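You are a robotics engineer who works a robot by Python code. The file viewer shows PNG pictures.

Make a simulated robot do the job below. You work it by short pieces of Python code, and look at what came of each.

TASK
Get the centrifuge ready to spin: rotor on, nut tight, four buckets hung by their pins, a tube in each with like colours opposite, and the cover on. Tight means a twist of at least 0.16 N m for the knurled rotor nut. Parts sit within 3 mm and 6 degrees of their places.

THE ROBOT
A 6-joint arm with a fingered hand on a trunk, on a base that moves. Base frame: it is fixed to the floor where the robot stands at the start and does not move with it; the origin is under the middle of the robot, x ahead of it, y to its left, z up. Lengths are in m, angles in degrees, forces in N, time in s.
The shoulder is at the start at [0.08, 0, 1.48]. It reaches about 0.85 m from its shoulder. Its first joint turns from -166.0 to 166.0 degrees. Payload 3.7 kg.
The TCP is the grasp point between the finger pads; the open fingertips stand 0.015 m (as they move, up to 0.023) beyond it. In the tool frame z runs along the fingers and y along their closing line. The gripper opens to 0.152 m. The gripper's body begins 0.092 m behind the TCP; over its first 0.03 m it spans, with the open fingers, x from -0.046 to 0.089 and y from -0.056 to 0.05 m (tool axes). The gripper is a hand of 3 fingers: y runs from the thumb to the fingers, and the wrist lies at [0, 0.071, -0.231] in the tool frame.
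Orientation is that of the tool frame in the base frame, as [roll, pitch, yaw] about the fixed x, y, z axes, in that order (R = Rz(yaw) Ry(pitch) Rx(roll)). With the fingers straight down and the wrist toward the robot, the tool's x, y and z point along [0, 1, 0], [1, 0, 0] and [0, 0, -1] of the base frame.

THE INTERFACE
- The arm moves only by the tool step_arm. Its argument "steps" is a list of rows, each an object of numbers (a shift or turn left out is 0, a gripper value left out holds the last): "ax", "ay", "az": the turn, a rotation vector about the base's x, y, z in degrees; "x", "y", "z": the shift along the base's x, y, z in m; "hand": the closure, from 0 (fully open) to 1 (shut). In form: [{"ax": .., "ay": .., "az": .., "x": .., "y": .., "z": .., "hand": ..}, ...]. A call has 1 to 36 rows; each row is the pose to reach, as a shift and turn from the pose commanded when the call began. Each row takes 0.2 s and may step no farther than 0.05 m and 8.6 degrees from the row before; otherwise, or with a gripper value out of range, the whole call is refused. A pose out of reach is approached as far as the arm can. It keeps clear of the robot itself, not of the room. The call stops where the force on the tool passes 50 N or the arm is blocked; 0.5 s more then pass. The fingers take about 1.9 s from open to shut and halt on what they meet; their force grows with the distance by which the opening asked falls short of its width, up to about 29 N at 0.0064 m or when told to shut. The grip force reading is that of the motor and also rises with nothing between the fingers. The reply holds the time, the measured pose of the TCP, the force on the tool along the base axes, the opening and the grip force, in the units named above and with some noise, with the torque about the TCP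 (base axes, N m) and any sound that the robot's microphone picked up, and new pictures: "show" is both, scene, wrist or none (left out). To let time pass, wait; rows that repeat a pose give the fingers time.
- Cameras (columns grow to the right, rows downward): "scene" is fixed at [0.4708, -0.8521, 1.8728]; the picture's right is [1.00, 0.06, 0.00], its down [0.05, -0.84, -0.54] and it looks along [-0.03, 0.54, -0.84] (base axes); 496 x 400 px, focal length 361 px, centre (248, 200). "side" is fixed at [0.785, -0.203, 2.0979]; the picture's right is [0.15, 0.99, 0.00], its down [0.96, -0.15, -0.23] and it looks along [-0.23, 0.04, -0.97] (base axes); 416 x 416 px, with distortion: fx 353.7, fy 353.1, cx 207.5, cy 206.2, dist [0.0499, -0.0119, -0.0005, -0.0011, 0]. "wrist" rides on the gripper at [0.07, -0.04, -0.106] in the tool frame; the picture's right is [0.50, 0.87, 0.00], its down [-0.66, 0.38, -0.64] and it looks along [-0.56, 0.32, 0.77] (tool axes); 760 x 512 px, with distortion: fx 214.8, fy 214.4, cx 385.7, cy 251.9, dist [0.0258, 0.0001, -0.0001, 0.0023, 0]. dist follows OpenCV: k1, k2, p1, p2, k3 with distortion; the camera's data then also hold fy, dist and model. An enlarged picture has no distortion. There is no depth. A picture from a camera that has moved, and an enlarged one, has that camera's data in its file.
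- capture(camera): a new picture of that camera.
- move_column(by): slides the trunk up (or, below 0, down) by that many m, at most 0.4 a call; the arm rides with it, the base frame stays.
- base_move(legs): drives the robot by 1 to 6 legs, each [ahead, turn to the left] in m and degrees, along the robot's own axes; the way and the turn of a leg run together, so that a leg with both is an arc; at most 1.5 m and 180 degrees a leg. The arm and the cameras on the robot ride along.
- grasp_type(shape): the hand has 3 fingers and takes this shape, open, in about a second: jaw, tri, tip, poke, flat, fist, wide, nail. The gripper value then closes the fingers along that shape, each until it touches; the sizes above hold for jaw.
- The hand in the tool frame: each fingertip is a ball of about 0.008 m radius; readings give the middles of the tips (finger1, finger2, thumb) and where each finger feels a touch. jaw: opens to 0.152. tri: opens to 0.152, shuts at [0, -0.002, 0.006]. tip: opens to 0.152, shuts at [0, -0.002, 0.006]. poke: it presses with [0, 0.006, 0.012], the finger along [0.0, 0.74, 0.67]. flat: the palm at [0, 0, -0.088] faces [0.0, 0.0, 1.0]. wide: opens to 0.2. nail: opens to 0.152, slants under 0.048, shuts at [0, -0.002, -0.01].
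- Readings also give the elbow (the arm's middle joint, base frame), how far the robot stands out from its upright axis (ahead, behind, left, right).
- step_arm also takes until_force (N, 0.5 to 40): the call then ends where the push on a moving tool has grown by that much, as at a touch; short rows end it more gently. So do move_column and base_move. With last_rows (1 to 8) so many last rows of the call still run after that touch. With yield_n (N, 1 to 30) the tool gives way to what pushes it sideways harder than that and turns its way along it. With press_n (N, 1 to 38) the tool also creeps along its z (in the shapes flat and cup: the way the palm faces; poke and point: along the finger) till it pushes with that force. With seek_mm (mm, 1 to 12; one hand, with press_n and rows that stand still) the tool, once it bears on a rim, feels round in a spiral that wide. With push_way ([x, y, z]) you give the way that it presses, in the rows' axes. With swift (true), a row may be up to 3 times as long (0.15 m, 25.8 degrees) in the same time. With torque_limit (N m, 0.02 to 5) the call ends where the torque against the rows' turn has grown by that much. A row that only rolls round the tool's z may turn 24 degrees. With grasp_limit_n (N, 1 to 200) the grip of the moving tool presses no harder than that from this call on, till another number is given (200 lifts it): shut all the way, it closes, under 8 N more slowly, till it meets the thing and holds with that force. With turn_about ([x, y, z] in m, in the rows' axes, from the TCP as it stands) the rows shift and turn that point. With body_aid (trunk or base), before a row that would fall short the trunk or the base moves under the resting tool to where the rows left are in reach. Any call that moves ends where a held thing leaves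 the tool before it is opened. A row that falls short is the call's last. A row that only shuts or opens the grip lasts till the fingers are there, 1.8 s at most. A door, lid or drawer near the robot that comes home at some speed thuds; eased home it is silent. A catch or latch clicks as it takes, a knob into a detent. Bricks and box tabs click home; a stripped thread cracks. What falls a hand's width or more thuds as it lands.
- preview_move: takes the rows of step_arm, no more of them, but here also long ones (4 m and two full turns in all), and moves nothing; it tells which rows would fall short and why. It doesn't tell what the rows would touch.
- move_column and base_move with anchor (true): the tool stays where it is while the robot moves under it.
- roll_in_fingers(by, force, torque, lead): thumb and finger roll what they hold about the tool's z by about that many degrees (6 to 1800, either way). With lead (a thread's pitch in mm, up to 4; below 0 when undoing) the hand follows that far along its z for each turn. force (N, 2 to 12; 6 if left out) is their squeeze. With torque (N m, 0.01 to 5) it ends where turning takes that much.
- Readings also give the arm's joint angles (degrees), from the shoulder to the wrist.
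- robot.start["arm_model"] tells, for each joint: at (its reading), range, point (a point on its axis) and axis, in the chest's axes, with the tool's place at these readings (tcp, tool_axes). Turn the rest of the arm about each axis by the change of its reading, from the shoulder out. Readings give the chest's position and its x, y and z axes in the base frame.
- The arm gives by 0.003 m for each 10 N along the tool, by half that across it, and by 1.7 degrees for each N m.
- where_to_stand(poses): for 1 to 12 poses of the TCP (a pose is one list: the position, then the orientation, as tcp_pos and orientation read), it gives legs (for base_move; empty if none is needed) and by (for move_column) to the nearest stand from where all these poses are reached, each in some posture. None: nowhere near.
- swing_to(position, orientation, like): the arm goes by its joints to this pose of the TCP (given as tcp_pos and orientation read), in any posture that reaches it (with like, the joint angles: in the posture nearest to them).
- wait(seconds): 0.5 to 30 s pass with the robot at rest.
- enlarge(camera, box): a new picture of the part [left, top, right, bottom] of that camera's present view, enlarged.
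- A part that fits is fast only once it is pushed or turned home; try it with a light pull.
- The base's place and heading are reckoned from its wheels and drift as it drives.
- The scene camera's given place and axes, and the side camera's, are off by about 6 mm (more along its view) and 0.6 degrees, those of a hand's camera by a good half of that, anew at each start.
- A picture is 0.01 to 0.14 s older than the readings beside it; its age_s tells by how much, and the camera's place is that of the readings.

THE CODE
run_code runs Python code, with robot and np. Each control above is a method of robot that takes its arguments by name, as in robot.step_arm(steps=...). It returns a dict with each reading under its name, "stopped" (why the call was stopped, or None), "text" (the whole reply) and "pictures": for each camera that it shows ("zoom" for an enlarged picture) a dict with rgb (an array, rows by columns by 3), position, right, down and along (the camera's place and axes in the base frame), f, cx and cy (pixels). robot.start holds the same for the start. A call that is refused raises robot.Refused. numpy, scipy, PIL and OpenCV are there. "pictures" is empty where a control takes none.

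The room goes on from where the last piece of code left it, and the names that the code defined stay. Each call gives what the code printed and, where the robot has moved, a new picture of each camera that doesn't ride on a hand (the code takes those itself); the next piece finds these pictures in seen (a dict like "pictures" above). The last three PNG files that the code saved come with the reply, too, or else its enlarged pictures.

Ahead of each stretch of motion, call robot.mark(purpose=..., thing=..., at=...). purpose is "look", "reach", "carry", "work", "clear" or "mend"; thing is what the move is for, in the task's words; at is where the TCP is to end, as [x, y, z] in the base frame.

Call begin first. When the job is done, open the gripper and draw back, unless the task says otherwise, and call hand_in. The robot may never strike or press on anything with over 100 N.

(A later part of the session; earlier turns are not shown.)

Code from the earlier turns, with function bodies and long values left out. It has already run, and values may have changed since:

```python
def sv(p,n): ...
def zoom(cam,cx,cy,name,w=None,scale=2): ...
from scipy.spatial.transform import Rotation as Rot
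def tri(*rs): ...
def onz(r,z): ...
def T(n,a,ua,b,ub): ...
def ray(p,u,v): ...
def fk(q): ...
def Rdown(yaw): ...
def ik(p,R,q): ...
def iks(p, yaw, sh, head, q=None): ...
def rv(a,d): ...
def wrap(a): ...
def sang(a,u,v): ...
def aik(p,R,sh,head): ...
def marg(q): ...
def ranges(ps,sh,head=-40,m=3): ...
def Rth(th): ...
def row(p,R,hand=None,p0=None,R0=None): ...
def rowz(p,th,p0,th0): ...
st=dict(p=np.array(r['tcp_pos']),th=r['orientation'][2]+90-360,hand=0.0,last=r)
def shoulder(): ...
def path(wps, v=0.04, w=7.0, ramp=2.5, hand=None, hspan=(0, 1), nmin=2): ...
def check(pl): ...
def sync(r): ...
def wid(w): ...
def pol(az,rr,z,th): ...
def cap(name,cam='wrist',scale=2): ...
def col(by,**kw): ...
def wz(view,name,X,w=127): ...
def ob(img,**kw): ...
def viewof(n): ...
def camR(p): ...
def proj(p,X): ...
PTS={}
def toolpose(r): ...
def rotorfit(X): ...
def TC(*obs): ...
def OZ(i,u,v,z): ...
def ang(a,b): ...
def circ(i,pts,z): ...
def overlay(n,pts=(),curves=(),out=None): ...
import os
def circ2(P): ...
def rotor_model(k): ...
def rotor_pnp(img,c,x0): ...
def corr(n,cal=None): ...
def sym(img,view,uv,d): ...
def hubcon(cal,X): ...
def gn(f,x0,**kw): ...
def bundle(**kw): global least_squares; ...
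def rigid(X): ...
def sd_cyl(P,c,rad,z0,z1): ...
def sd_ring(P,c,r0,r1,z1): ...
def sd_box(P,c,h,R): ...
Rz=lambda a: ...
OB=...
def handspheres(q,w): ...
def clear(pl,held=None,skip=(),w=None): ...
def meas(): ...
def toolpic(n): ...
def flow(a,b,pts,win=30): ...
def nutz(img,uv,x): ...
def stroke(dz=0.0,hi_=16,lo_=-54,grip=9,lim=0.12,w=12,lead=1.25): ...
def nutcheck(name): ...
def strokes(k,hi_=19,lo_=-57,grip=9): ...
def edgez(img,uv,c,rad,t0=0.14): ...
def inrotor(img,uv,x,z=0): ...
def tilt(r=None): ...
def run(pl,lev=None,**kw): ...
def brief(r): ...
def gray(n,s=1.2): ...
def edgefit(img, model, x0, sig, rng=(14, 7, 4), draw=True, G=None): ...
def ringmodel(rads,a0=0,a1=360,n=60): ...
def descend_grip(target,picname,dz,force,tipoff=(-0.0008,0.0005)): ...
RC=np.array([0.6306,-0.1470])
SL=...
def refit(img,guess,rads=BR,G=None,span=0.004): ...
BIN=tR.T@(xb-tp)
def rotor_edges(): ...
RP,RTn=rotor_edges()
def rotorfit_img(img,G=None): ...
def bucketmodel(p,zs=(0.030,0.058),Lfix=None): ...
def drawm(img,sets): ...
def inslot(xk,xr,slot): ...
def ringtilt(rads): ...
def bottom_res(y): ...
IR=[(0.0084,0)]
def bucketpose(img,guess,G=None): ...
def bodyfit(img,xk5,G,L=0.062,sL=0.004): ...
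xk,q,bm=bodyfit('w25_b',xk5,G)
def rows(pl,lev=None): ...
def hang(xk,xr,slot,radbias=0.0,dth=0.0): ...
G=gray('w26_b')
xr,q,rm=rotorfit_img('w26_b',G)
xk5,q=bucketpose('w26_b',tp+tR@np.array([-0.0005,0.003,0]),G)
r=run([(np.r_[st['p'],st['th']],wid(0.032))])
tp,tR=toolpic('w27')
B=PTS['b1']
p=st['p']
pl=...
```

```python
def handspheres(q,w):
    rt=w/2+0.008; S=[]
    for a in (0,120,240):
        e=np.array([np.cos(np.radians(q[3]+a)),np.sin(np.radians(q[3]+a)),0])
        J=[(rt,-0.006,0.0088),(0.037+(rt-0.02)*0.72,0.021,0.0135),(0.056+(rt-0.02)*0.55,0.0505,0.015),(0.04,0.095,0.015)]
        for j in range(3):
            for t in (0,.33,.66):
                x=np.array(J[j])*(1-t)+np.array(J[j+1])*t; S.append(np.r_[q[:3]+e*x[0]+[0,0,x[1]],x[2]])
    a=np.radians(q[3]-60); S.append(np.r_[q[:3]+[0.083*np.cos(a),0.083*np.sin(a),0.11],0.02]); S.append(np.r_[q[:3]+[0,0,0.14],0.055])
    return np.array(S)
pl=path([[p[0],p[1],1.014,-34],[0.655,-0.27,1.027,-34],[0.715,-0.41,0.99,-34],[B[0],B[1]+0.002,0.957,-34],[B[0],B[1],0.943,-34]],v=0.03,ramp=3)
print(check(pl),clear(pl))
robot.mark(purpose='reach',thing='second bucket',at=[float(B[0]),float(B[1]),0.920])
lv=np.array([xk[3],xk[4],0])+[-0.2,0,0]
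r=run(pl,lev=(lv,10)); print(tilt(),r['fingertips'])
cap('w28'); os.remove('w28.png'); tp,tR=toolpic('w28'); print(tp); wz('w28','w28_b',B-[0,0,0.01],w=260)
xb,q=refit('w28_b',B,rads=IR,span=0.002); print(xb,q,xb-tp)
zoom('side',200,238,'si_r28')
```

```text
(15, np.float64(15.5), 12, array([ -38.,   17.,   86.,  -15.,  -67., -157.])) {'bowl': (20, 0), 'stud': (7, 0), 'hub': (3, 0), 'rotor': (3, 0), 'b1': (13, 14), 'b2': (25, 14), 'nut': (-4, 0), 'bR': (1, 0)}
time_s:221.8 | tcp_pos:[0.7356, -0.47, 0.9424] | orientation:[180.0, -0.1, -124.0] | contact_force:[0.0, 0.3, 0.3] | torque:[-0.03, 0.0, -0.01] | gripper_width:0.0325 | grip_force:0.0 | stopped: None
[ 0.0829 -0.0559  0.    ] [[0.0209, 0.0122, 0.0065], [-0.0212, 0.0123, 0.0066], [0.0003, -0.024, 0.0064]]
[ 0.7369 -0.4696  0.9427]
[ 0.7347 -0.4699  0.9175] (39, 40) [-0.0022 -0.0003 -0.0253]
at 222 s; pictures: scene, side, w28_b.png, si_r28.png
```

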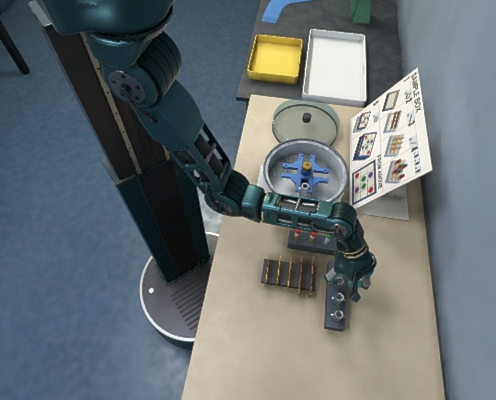

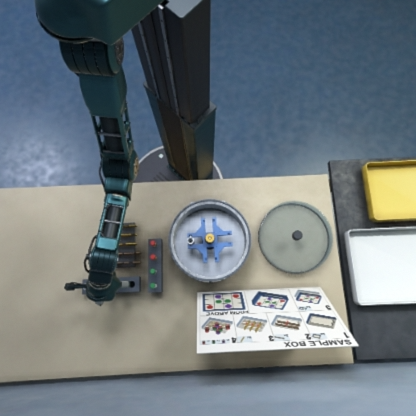

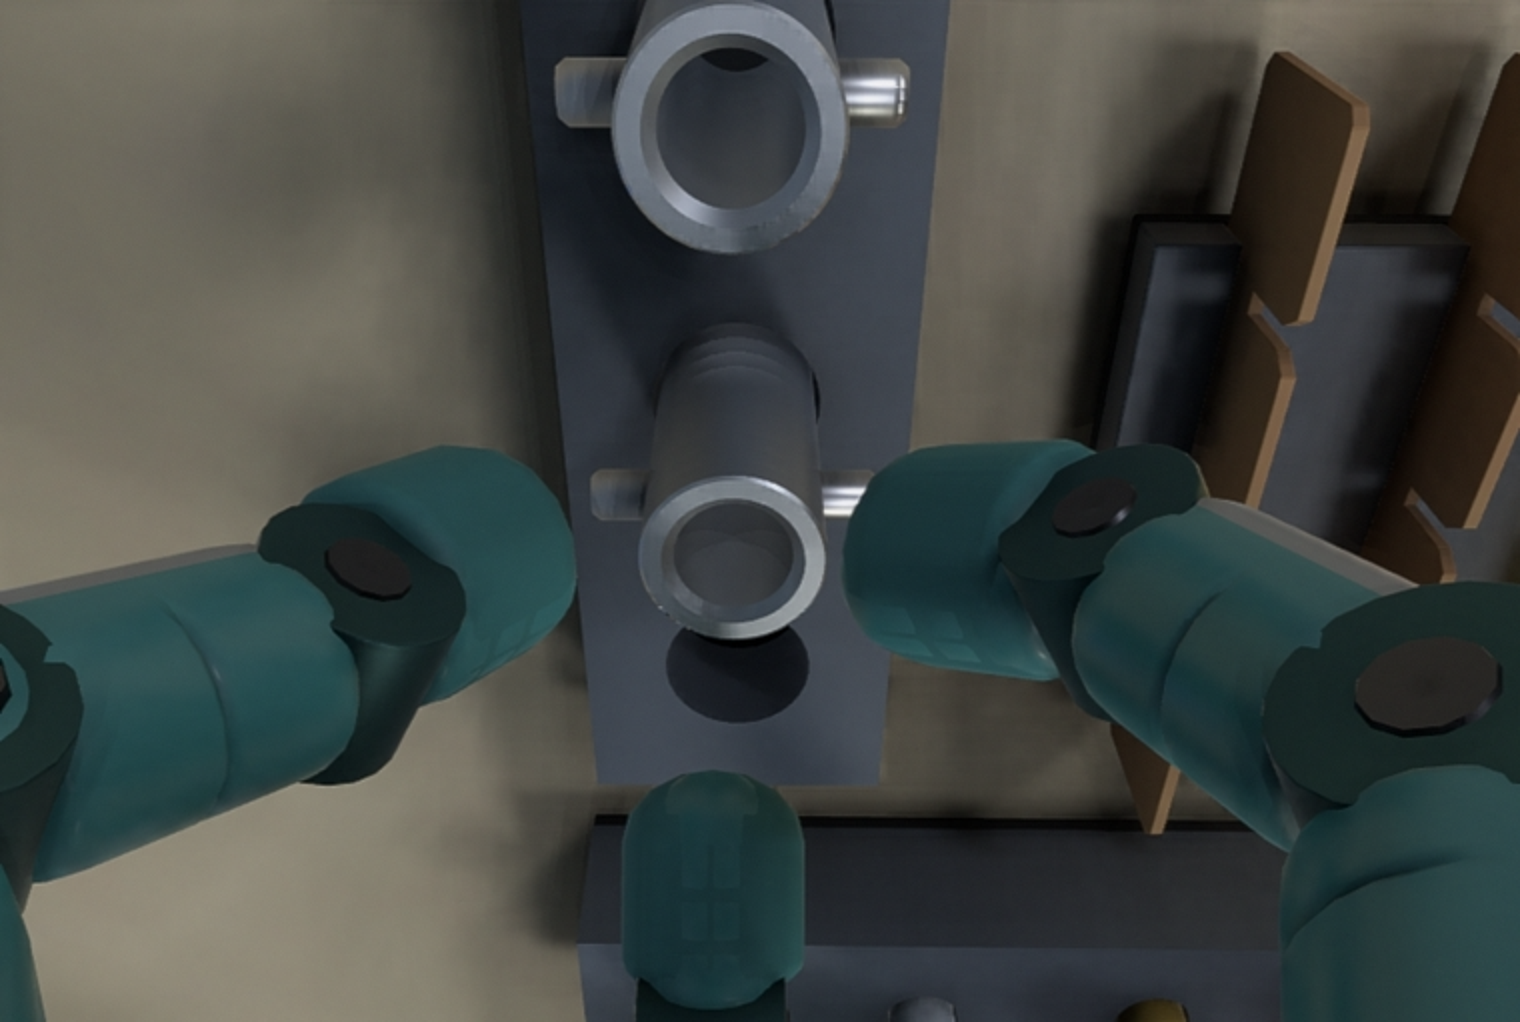

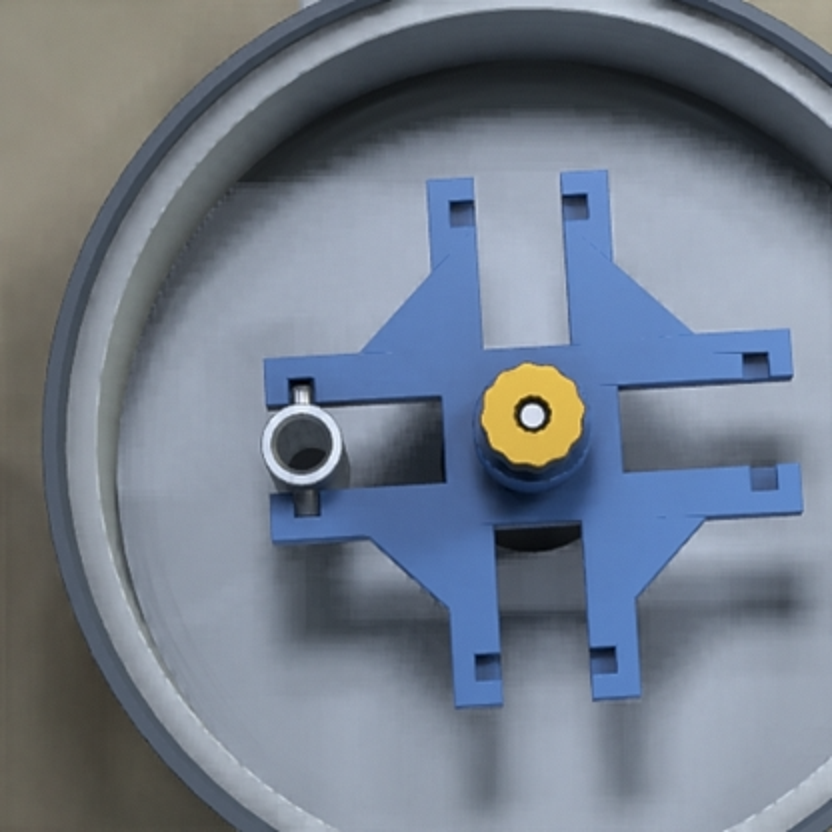

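```python
RY=-3.7
SL={k:RC+0.0619*np.array([np.cos(np.radians(RY+a)),np.sin(np.radians(RY+a))]) for k,a in dict(far=0,left=90,near=180,right=270).items()}
r=descend_grip(xb,'w28',0.0015,7.5)
cap('w29'); os.remove('w29.png'); tp,tR=toolpic('w29'); print(tp); wz('w29','w29_b',tp-[0,0,0.015],w=220)
G=gray('w29_b'); xk5,q=bucketpose('w29_b',tp+[0,0,-0.001],G); BIN=tR.T@(xk5[:3]-tp); print(xk5,q,BIN)
```

```text
shift [-0.0022 -0.0012 -0.0238]
{'brack': (28, 4), 'b1': (3, 3), 'b2': (17, 4)}
time_s:224.2 | tcp_pos:[0.7338, -0.472, 0.9196] | orientation:[-179.9, -0.1, -124.0] | contact_force:[1.2, -0.3, -0.4] | torque:[0.0, 0.01, 0.02] | gripper_width:0.0178 | grip_force:8.0 | stopped: None
    {'mean force': [-0.24, 0.04, 0.14], 'touch': [[0.0095, 0.0074, 0.0042], [-0.01, 0.0073, 0.0068], [0.0006, -0.0078, 0.0061]]}
[[0.0165, 0.0091, 0.0061], [-0.0151, 0.0093, 0.0062], [-0.0006, -0.0155, 0.0061]] [0.0007 0.0019 0.0174]
[ 0.7339 -0.473   0.918 ]
[ 0.7318 -0.4708  0.9174 -0.7502 -2.8732] (80, 80) [-0.0007  0.003   0.0006]
at 224 s; pictures: scene, side, w29_b.png
```

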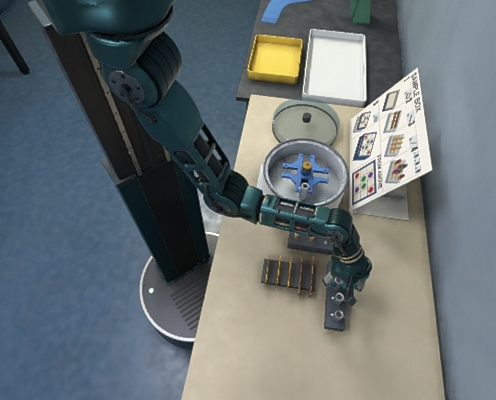

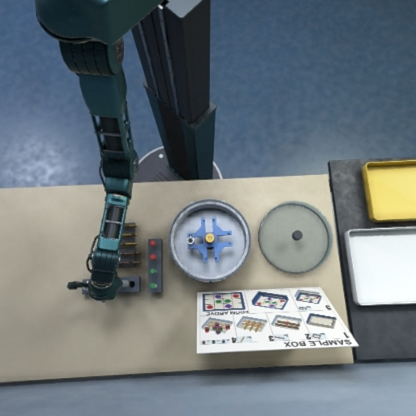

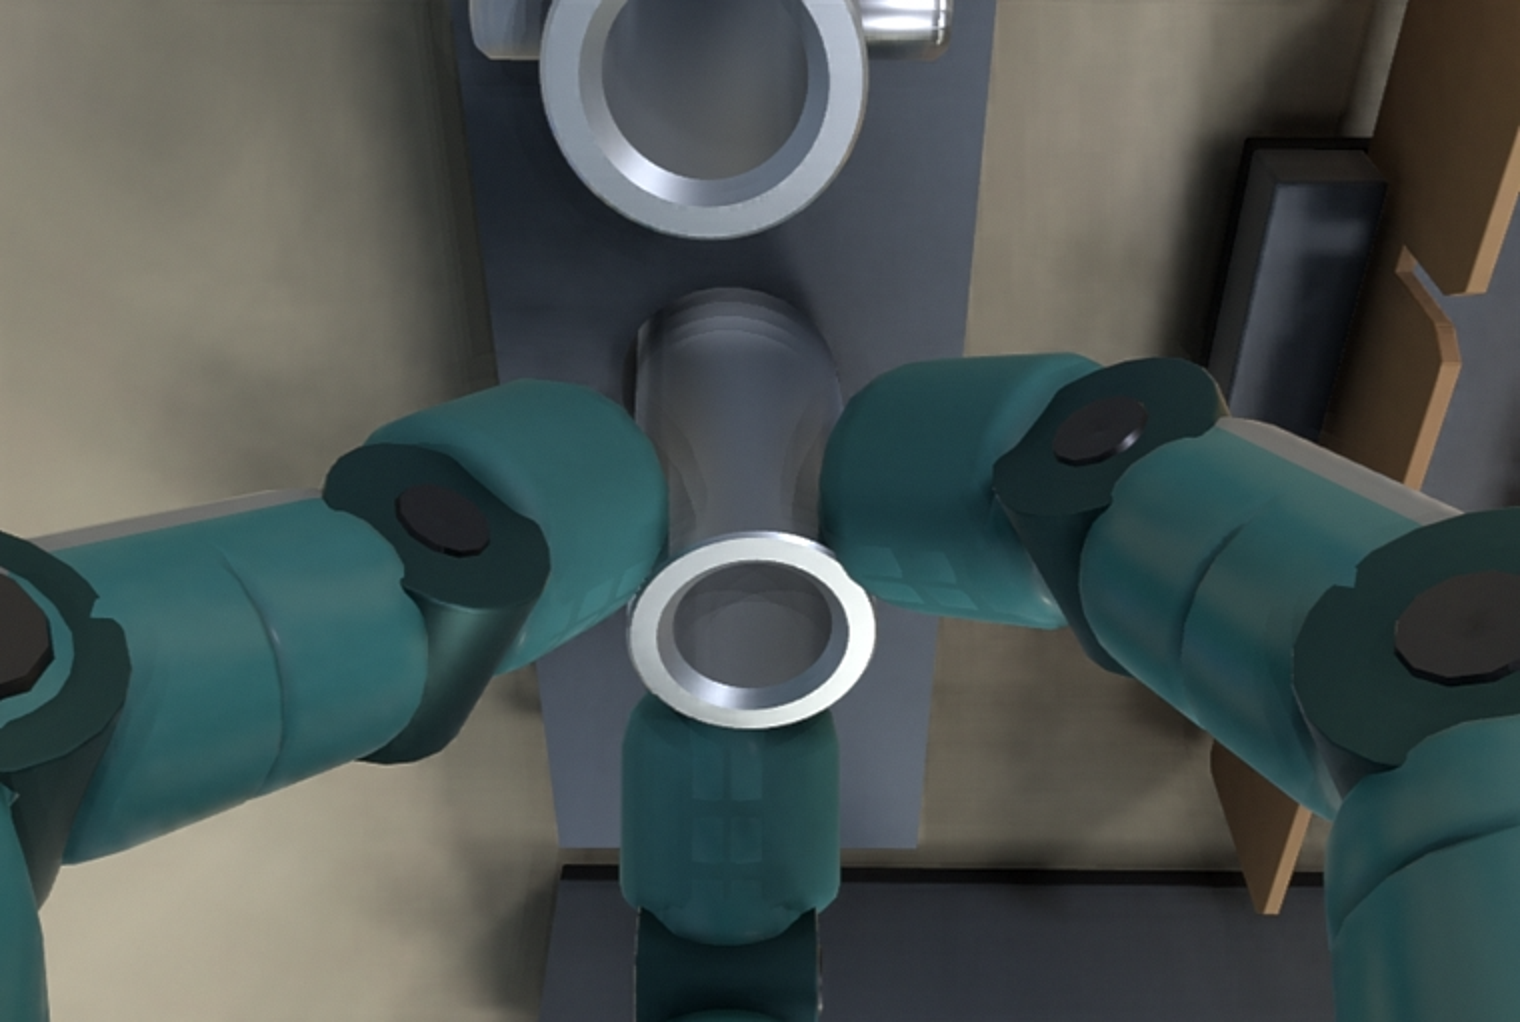

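```python
del OB['b1']
def carry_to(slot,th,via,name,thing,xk5,z=1.04):
    global tp,tR,G,xr,xk
    off=(Rth(th)@BIN)[:2]; tg=SL[slot]-off; p=st['p']
    pl=path([[p[0],p[1],0.955,st['th']]]+via+[[tg[0],tg[1],z,th]],v=0.028); print(check(pl),clear(pl,held=(0.061,0.011),w=0.018,skip=('brack',)))
    robot.mark(purpose='carry',thing=thing,at=[float(tg[0]),float(tg[1]),0.983])
    return pl
def rows(pl,lev=None):
    out=[]; n=len(pl)
    if lev is not None: lev,n0,n1=((lev[0],0,lev[1]) if len(lev)==2 else lev) if isinstance(lev,tuple) else (lev,0,max(1,n*0.7))
    for i,(q,h) in enumerate(pl):
        x=rowz(q[:3],q[3],st['p'],st['th'])
        if lev is not None:
            a=np.degrees((Rot.from_rotvec([0,0,np.radians(q[3]-st['th'])])*Rot.from_rotvec(np.radians(lev)*np.clip((i+1-n0)/(n1-n0),0,1))).as_rotvec())
            x.update(ax=float(a[0]),ay=float(a[1]),az=float(a[2]))
        if h is not None: x['hand']=float(np.clip(h,0,1))
        out.append(x)
    return out
def measure_over(name,slot):
    cap(name); os.remove(name+'.png'); tp,tR=toolpic(name); wz(name,name+'_b',tp-[0,0,0.035],w=280)
    G=gray(name+'_b'); xr,q,rm=rotorfit_img(name+'_b',G); print('rotor',xr,q)
    xk5,q=bucketpose(name+'_b',tp+tR@BIN,G); print('ring',xk5,q)
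    xk,q,bm=bodyfit(name+'_b',xk5,G,L=0.060,sL=0.0003); print('body',xk,q,tR.T@(xk[:3]-tp),inslot(xk,xr,slot)); drawm(name+'_b',[bm(xk)[0],rm(xr)[0]]); os.remove(name+'_b.png')
    return xk,xr
p=st['p']
pl=carry_to('left',-34,[[p[0]-0.004,p[1]+0.02,1.015,-34],[0.712,-0.34,1.06,-33],[0.69,-0.17,1.065,-33],[0.65,-0.098,1.058,-34]],'w30','second bucket',xk5)
```

```text
(21, np.float64(9.1), 18, array([ -94.,   25.,   96.,  -41., -106., -119.])) {'bowl': (23, 12), 'hub': (26, 17), 'rotor': (11, 20), 'b2': (17, 0), 'nut': (21, 17)}
at 224 s; pictures: none, as the robot has not moved
```

```python
r=run(pl,lev=(np.array([0.6,2.6,0]),4,16),grasp_limit_n=12); print(r['fingertips'])
xk,xr=measure_over('w30','left')
```

```text
time_s:228.9 | tcp_pos:[0.6382, -0.0878, 1.0411] | orientation:[177.5, -1.0, -124.1] | contact_force:[-0.5, -0.2, -0.8] | torque:[-0.01, -0.03, 0.01] | gripper_width:0.0179 | grip_force:12.4 | stopped: None
    {'touch': [[0.0097, 0.007, 0.005], [-0.0096, 0.0073, 0.0061], [-0.0008, -0.0085, 0.0064]]}
[[0.0155, 0.0089, 0.0049], [-0.0154, 0.009, 0.0054], [-0.0003, -0.0138, 0.0047]]
rotor [ 0.6309 -0.1476  0.9685 -0.2161 -0.0519 -3.6237] (130, 135)
ring [ 0.6375 -0.086   1.0408 -0.8244  0.3931] (80, 80)
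body [ 0.6375 -0.0861  1.0409 -0.936   0.5794  0.0603] (130, 130) [-0.0011  0.0034 -0.0001] {'top': array([-0.1, -2.7, 72.4]), 'pin': array([-0.4, -2.6, 56.5]), 'bottom': array([-1.1, -2.2, 12.1])}
at 229 s; pictures: scene, side, w30_b_o.png
```

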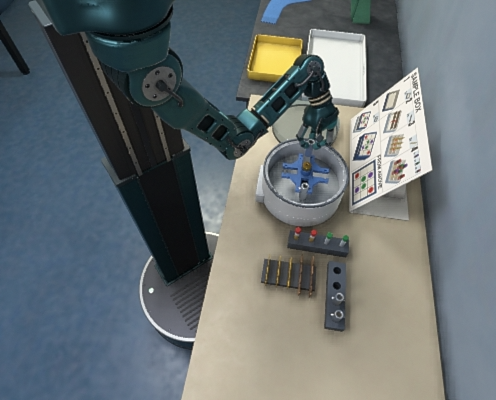

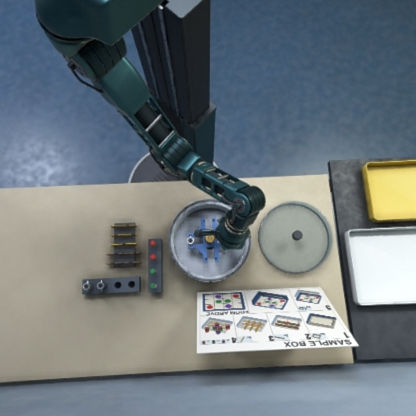

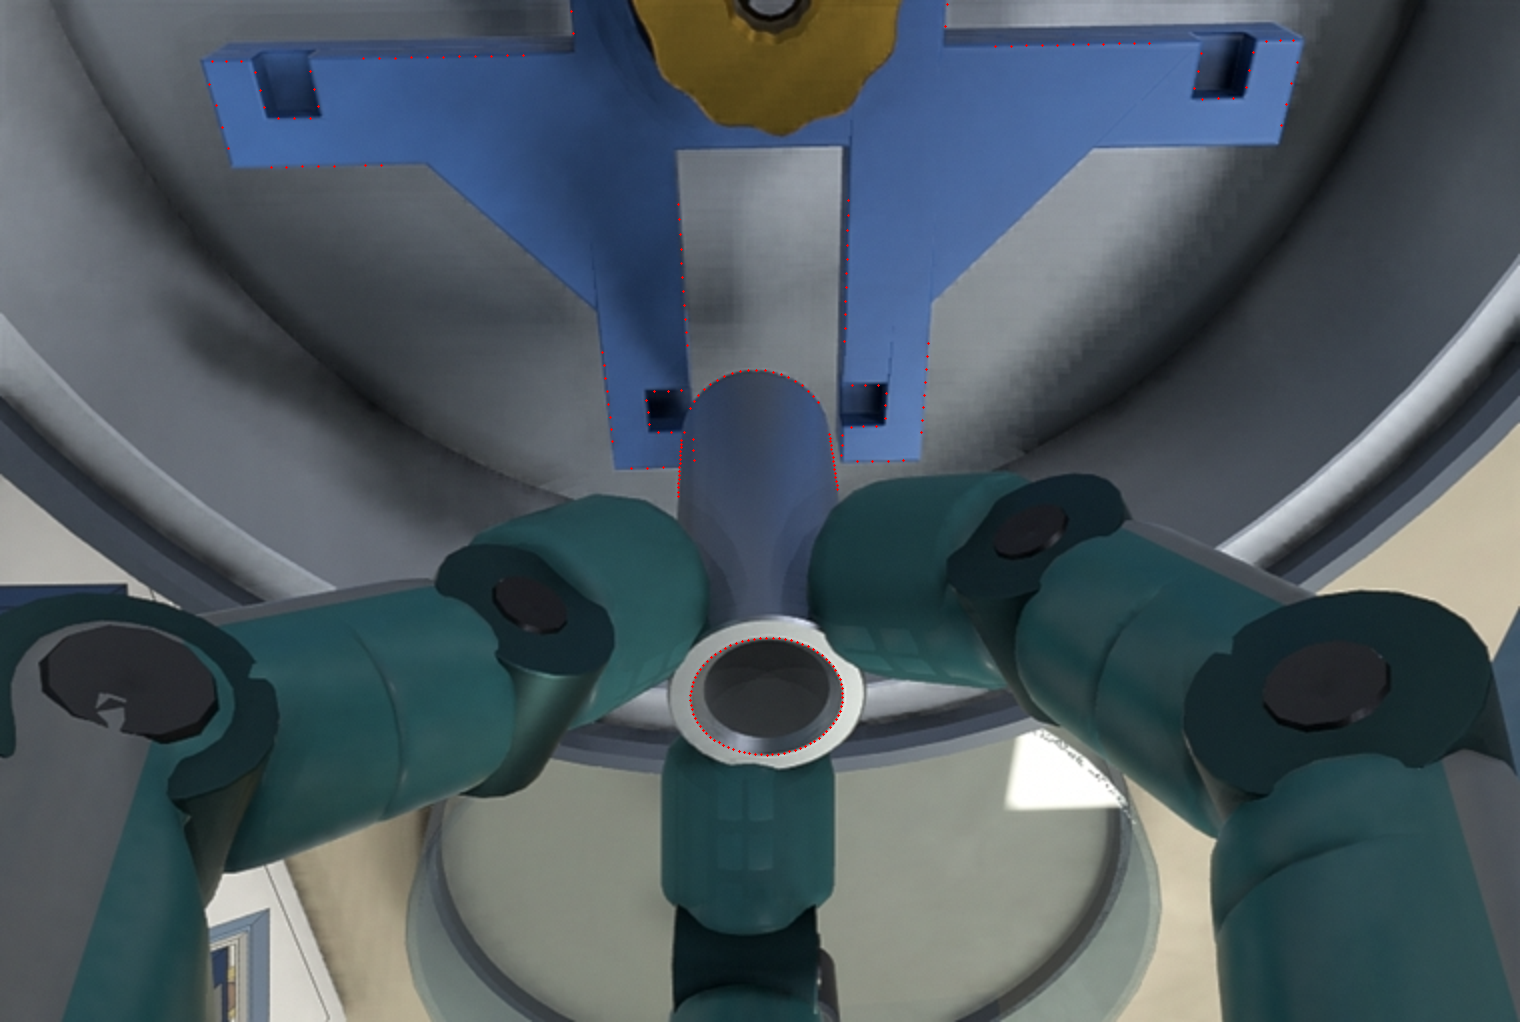

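```python
r=hang(xk,xr,'left',dth=0.5)
def seated(name,slot):
    cap(name); os.remove(name+'.png'); tp,tR=toolpic(name); wz(name,name+'_b',tp-[0,0,0.015],w=320)
    G=gray(name+'_b'); xr,q,rm=rotorfit_img(name+'_b',G); print('rotor',xr,q)
    xk5,q=bucketpose(name+'_b',tp+tR@BIN,G); print(xk5,q,inslot(np.r_[xk5,.06],xr,slot))
seated('w31','left')
```

```text
time_s:233.0 | tcp_pos:[0.6344, -0.0873, 0.9819] | orientation:[177.4, -0.1, -123.7] | contact_force:[-0.1, -0.4, 2.2] | torque:[-0.01, 0.01, 0.01] | gripper_width:0.0173 | grip_force:12.0 | stopped: stopped in row 17: the force on the tool changed by as much as was asked; the commanded pose now lies on the row's line, as far along as the tool got
    {'touch': [[0.0101, 0.0073, 0.0047], [-0.0105, 0.0069, 0.0047], [-0.001, -0.0093, 0.0064]]}
went down 0.05919999999999992 of 0.0581
rotor [ 0.631  -0.1467  0.9681 -0.0174  0.0022 -2.1803] (72, 86)
[ 0.6336 -0.0843  0.9825  0.2249  0.1573] (80, 80) {'top': array([ 0.5, -0.2, 14.3]), 'pin': array([ 0.6, -0.1, -1.6]), 'bottom': array([  0.7,  -0. , -45.7])}
at 233 s; pictures: scene, side, w31_b.png
```

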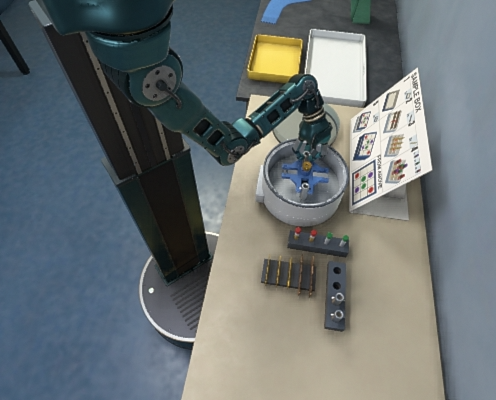

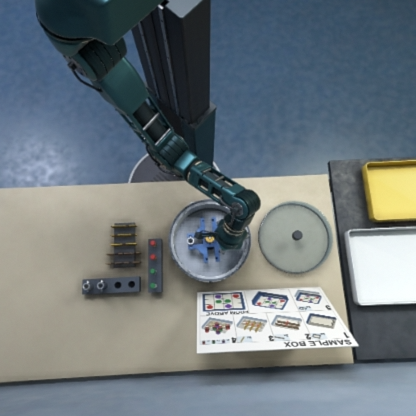

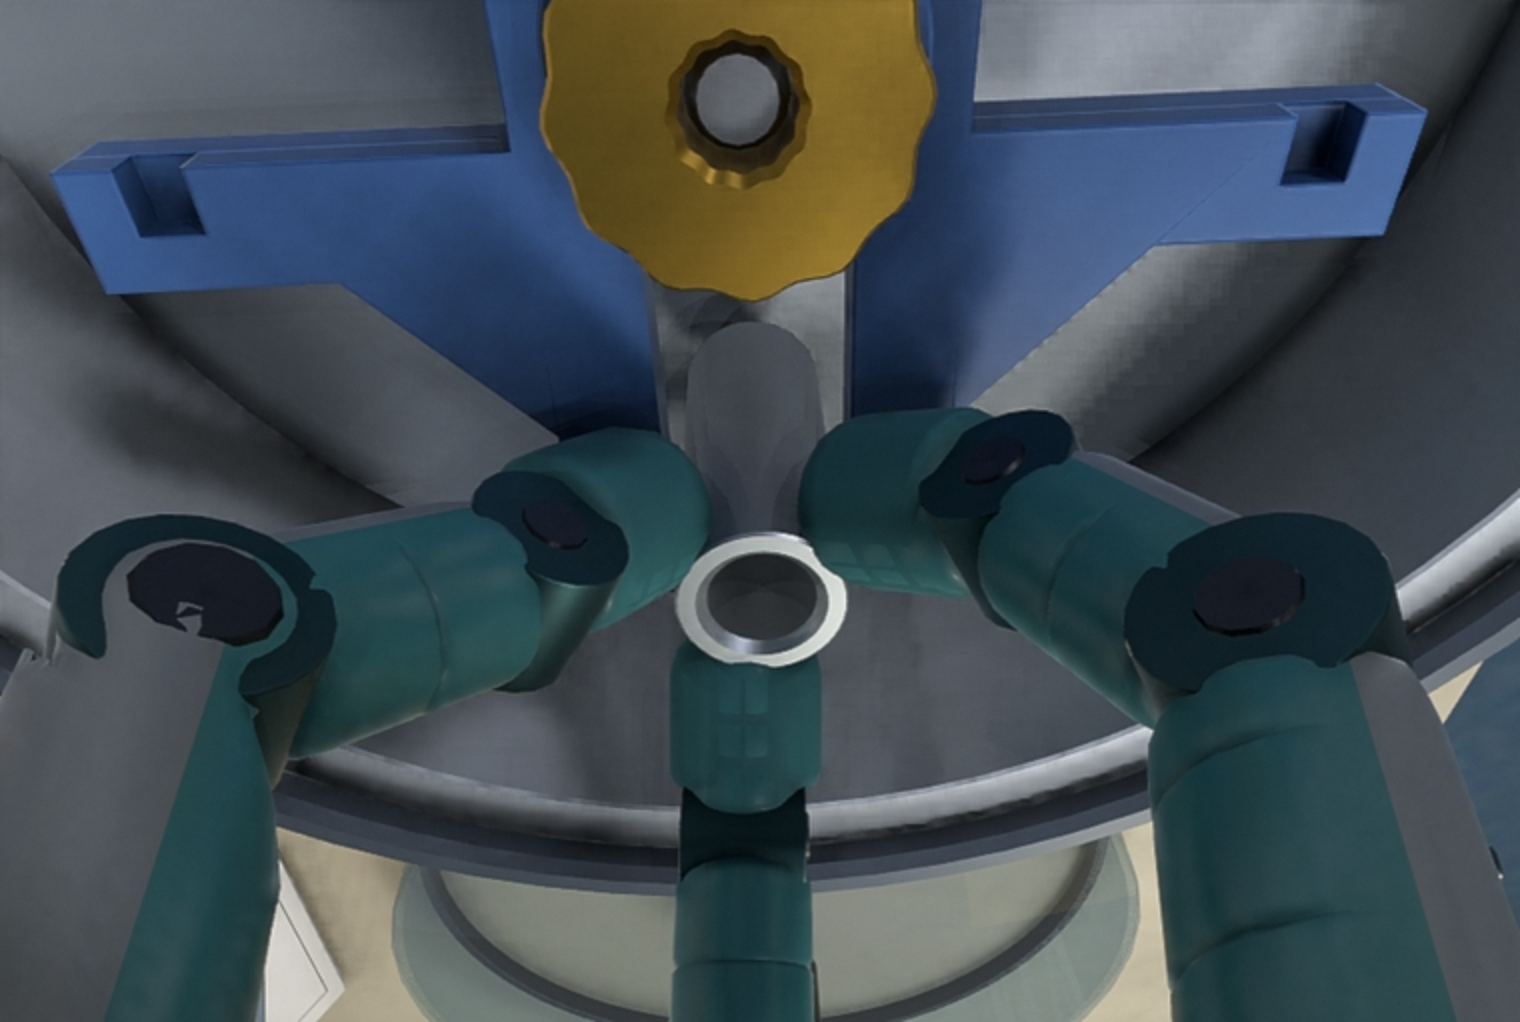

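```python
robot.mark(purpose='clear',thing='second bucket',at=[0.635,-0.087,1.02])
r=run([(np.r_[st['p'],st['th']],wid(0.032))]); print(r['fingertips'])
OB['bL']=lambda P:sd_cyl(P,SL['left'],0.011,0.92,0.983)
B=PTS['b3']; p=st['p']; TIP=(-0.0006,0.0026); tg=B[:2]-(Rth(-94)@np.r_[TIP,0])[:2]
pl=path([[p[0]+0.001,p[1],1.015,-33.5],[0.665,-0.14,1.04,-36],[0.715,-0.33,1.03,-60],[0.727,-0.51,0.985,-88],[tg[0],tg[1]+0.002,0.957,-94],[tg[0],tg[1],0.943,-94]],v=0.032,ramp=3)
print(check(pl),clear(pl))
robot.mark(purpose='reach',thing='third bucket',at=[float(tg[0]),float(tg[1]),0.920])
r=run(pl,lev=(tilt(),3,14)); print(tilt(),r['fingertips'])
cap('w32'); os.remove('w32.png'); tp,tR=toolpic('w32'); print(tp); wz('w32','w32_b',B-[0,0,0.01],w=260)
xb,q=refit('w32_b',B,rads=IR,span=0.002); print(xb,q,xb-tp)
zoom('side',209,238,'si_r32')
```

```text
time_s:234.5 | tcp_pos:[0.6341, -0.0872, 0.9823] | orientation:[177.5, -0.1, -123.6] | contact_force:[-1.1, 0.4, 1.0] | torque:[-0.03, -0.08, 0.02] | gripper_width:0.0352 | grip_force:0.1 | stopped: None
    {'mean force': [-0.6, 0.16, 1.34], 'touch': [None, None, [0.0032, -0.0298, 0.0162]]}
[[0.0209, 0.012, 0.0065], [-0.0201, 0.013, 0.0071], [-0.0002, -0.0275, 0.0061]]
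(21, np.float64(12.5), 3, array([ -91.,   22.,   96.,  -40., -102., -119.])) {'bowl': (14, 0), 'stud': (24, 4), 'hub': (24, 0), 'rotor': (2, 0), 'b2': (27, 20), 'b3': (12, 20), 'nut': (17, 3), 'bL': (2, 0)}
time_s:239.2 | tcp_pos:[0.7266, -0.5641, 0.9433] | orientation:[179.9, 0.2, 176.3] | contact_force:[-0.3, 0.0, 0.3] | torque:[0.01, 0.02, 0.02] | gripper_width:0.0309 | grip_force:0.1 | stopped: None
[-0.0869  0.206   0.    ] [[0.0209, 0.012, 0.0065], [-0.0201, 0.013, 0.0071], [0.0005, -0.0243, 0.0065]]
[ 0.7274 -0.5662  0.9443]
[ 0.7276 -0.5635  0.9195] (38, 40) [ 0.0001  0.0026 -0.0248]
at 239 s; pictures: scene, side, w32_b.png, si_r32.png
```

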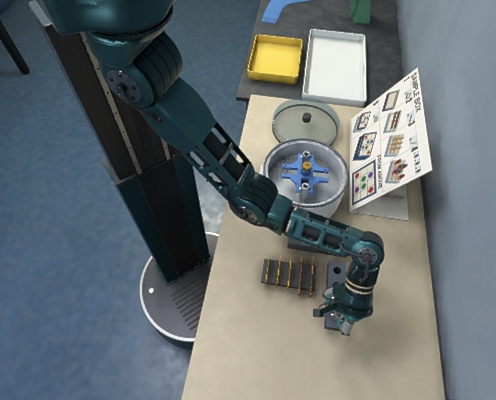

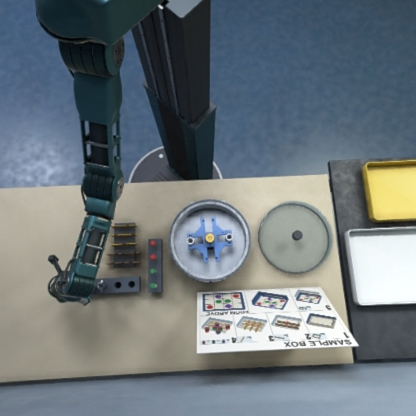

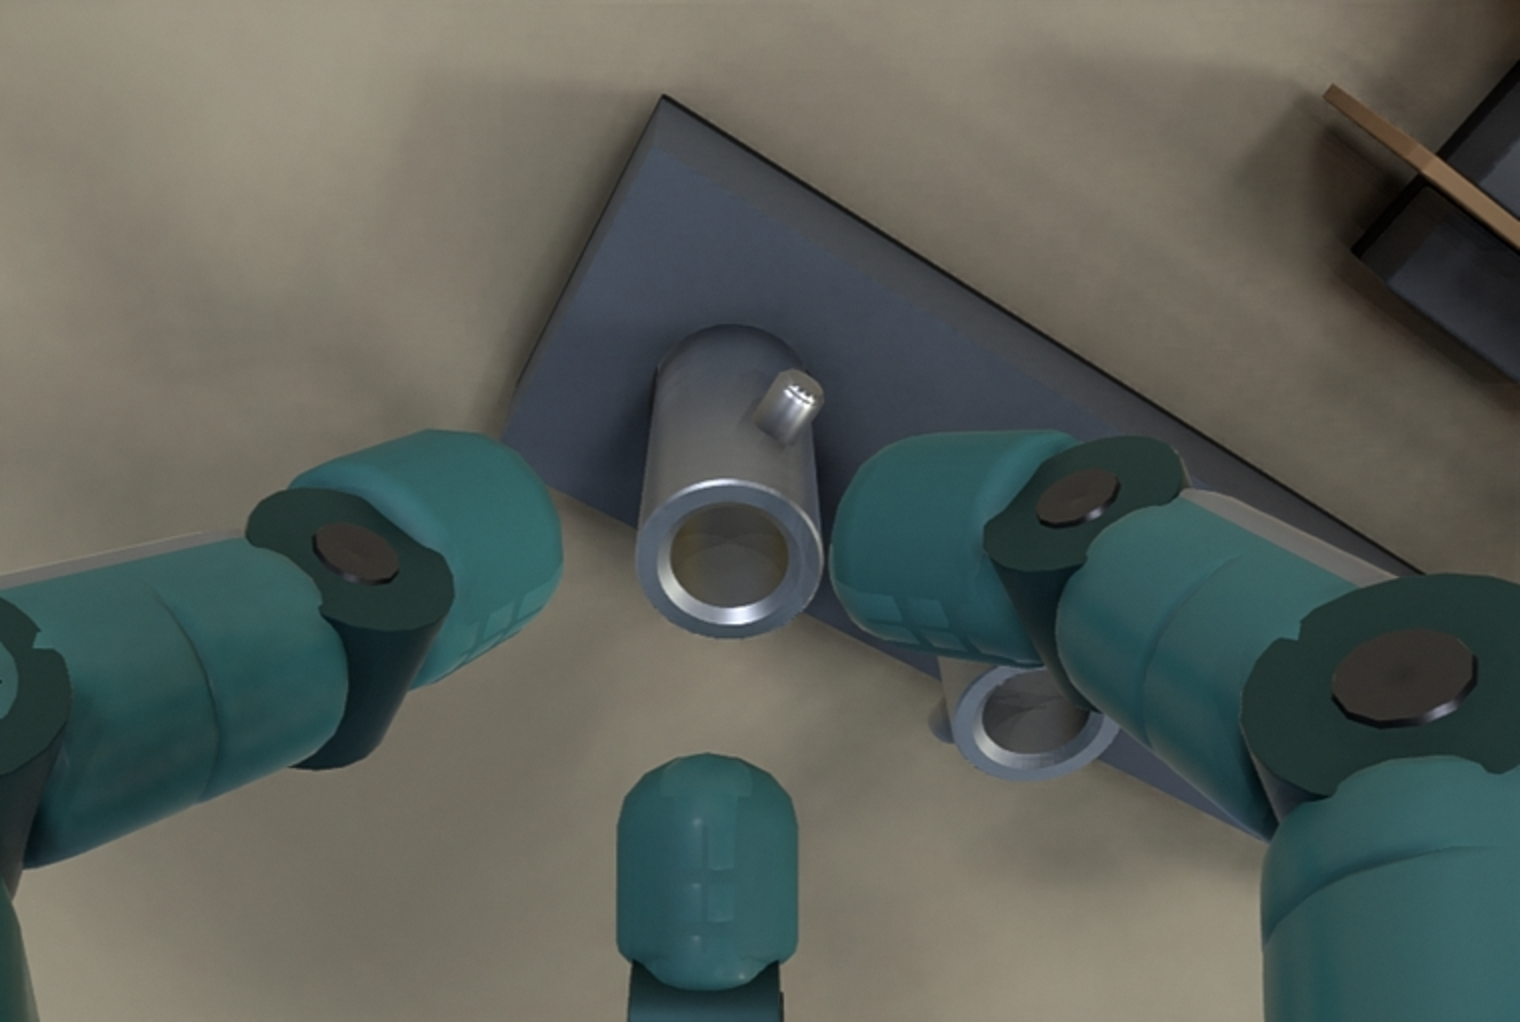

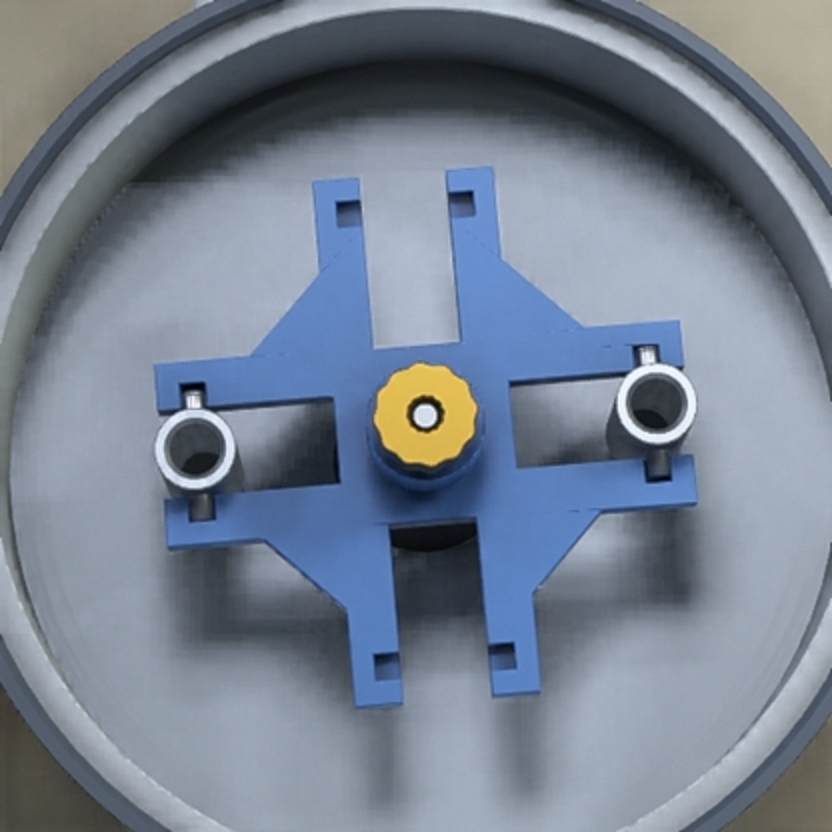

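```python
def rotor_side(name):
    G=gray(name); p=corr(name); best=None
    for y0 in (-5,-4,-3,-2,-1,0):
        def model(x):
            R=Rz(x[2]); return RP@R.T+np.r_[x[:2],0.9673],RTn@R.T
        x,q=edgefit(name,model,np.r_[0.6306,-0.1466,y0],[.002,.002,1.5],rng=(5,3,2),draw=False,G=G)
        if best is None or q[0]>best[1][0]: best=(x,q)
    return best
print(rotor_side('si_r23'),rotor_side('si_r32'))
r=descend_grip(xb,'w32',0.0018,7.5,tipoff=TIP)
def inhand(name):
    global tp,tR,BIN
    cap(name); os.remove(name+'.png'); tp,tR=toolpic(name); print(tp); wz(name,name+'_b',tp-[0,0,0.015],w=220)
    G=gray(name+'_b'); xk5,q=bucketpose(name+'_b',tp+tR@np.r_[TIP,0.001],G); BIN=tR.T@(xk5[:3]-tp); print(xk5,q,BIN); return xk5
xk5=inhand('w33')
```

```text
(array([ 0.6305, -0.1466, -4.0587]), (304, 312)) (array([ 0.63  , -0.1466, -1.9054]), (305, 312))
shift [-0.0006  0.0001 -0.023 ]
{'brack': (29, 4), 'b2': (20, 4), 'b3': (2, 3)}
time_s:241.8 | tcp_pos:[0.7259, -0.5655, 0.9204] | orientation:[179.9, 0.1, 176.3] | contact_force:[-0.2, -0.4, -0.2] | torque:[-0.04, 0.0, -0.01] | gripper_width:0.0168 | grip_force:7.6 | stopped: None
    {'mean force': [-0.07, 0.13, -0.12], 'touch': [[0.01, 0.0076, 0.0057], [-0.0093, 0.0059, 0.0055], [0.0016, -0.01, 0.0056]]}
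[[0.0148, 0.0085, 0.0061], [-0.0155, 0.0089, 0.0055], [-0.0004, -0.0163, 0.0053]] [-0.0005  0.0008  0.0171]
[ 0.7263 -0.5658  0.9205]
[ 0.7267 -0.5644  0.9193 -0.1371 -0.7075] (75, 80) [-0.0003  0.0014  0.0013]
at 242 s; pictures: scene, side, w33_b.png
```

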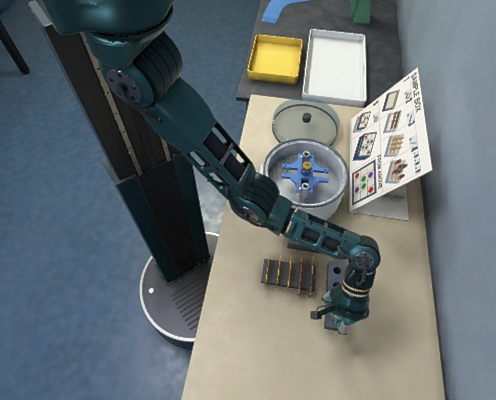

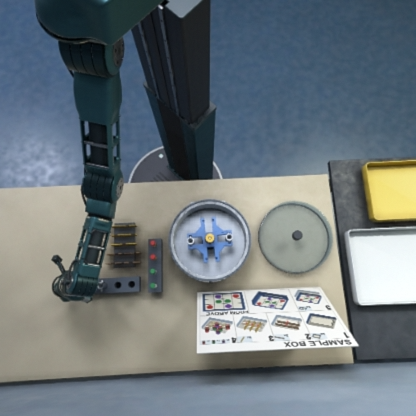

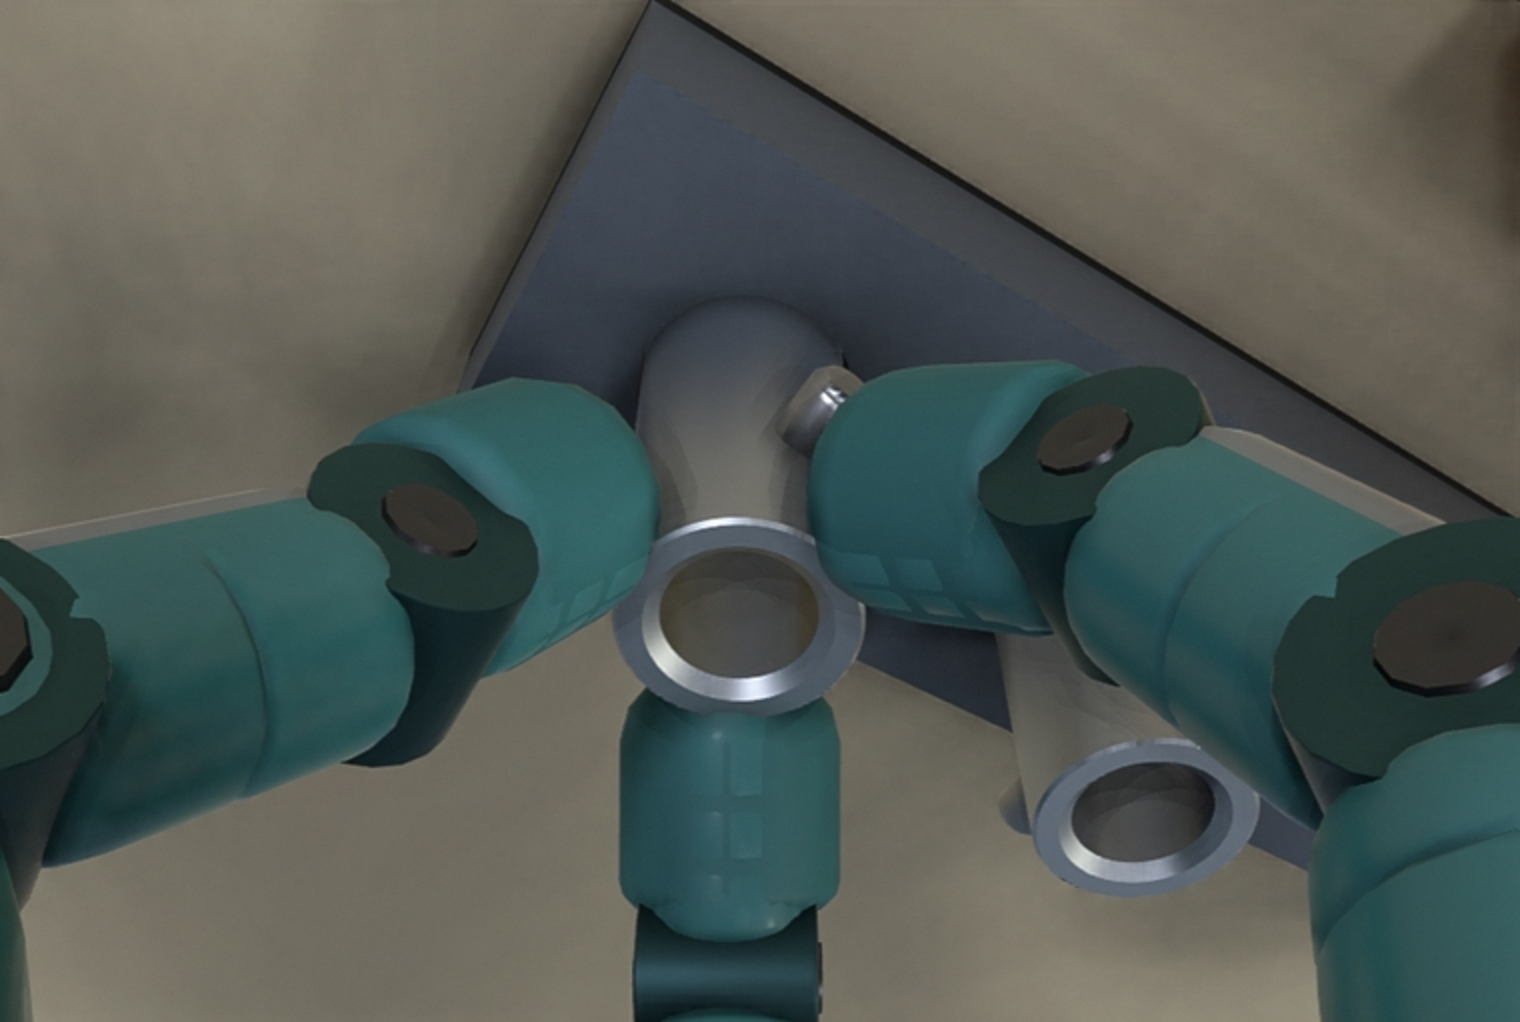

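```python
RY=-1.9; RC=np.array([0.6303,-0.1469])
SL={k:RC+0.0619*np.array([np.cos(np.radians(RY+a)),np.sin(np.radians(RY+a))]) for k,a in dict(far=0,left=90,near=180,right=270).items()}
del OB['b3']; p=st['p']
pl=carry_to('far',-2,[[p[0]-0.001,p[1]+0.012,1.01,-86],[0.718,-0.42,1.055,-56],[0.705,-0.26,1.066,-20],[0.695,-0.172,1.058,-4]],'w34','third bucket',xk5)
```

```text
(21, np.float64(17.4), 17, array([ -75.,   19.,  107.,  -20.,  -91., -155.])) {'bowl': (24, 16), 'rotor': (11, 20), 'b2': (21, 0)}
at 242 s; pictures: none, as the robot has not moved
```

```python
r=run(pl,grasp_limit_n=12); print(r['fingertips'])
xk,xr=measure_over('w34','far')
```

```text
time_s:246.5 | tcp_pos:[0.6943, -0.1483, 1.0406] | orientation:[179.7, 0.1, -92.1] | contact_force:[0.5, 0.8, -1.4] | torque:[0.0, 0.01, -0.02] | gripper_width:0.0167 | grip_force:12.5 | stopped: None
    {'touch': [[0.0104, 0.0062, 0.0066], [-0.0098, 0.0059, 0.0062], [0.0017, -0.0101, 0.0063]]}
[[0.0154, 0.0079, 0.0056], [-0.0142, 0.008, 0.0059], [0.0, -0.016, 0.0061]]
rotor [ 0.6304 -0.1469  0.9692 -0.0445 -0.0053 -2.0486] (138, 142)
ring [ 0.693  -0.148   1.0401  0.9696 -0.2135] (78, 80)
body [ 0.6931 -0.1481  1.0403  0.7253 -0.4217  0.0606] (126, 130) [-0.0004  0.0013  0.0015] {'top': array([ 0.8,  1. , 71.2]), 'pin': array([ 0.9,  1.2, 55.3]), 'bottom': array([ 1.2,  1.8, 10.6])}
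at 246 s; pictures: scene, side, w34_b_o.png
```

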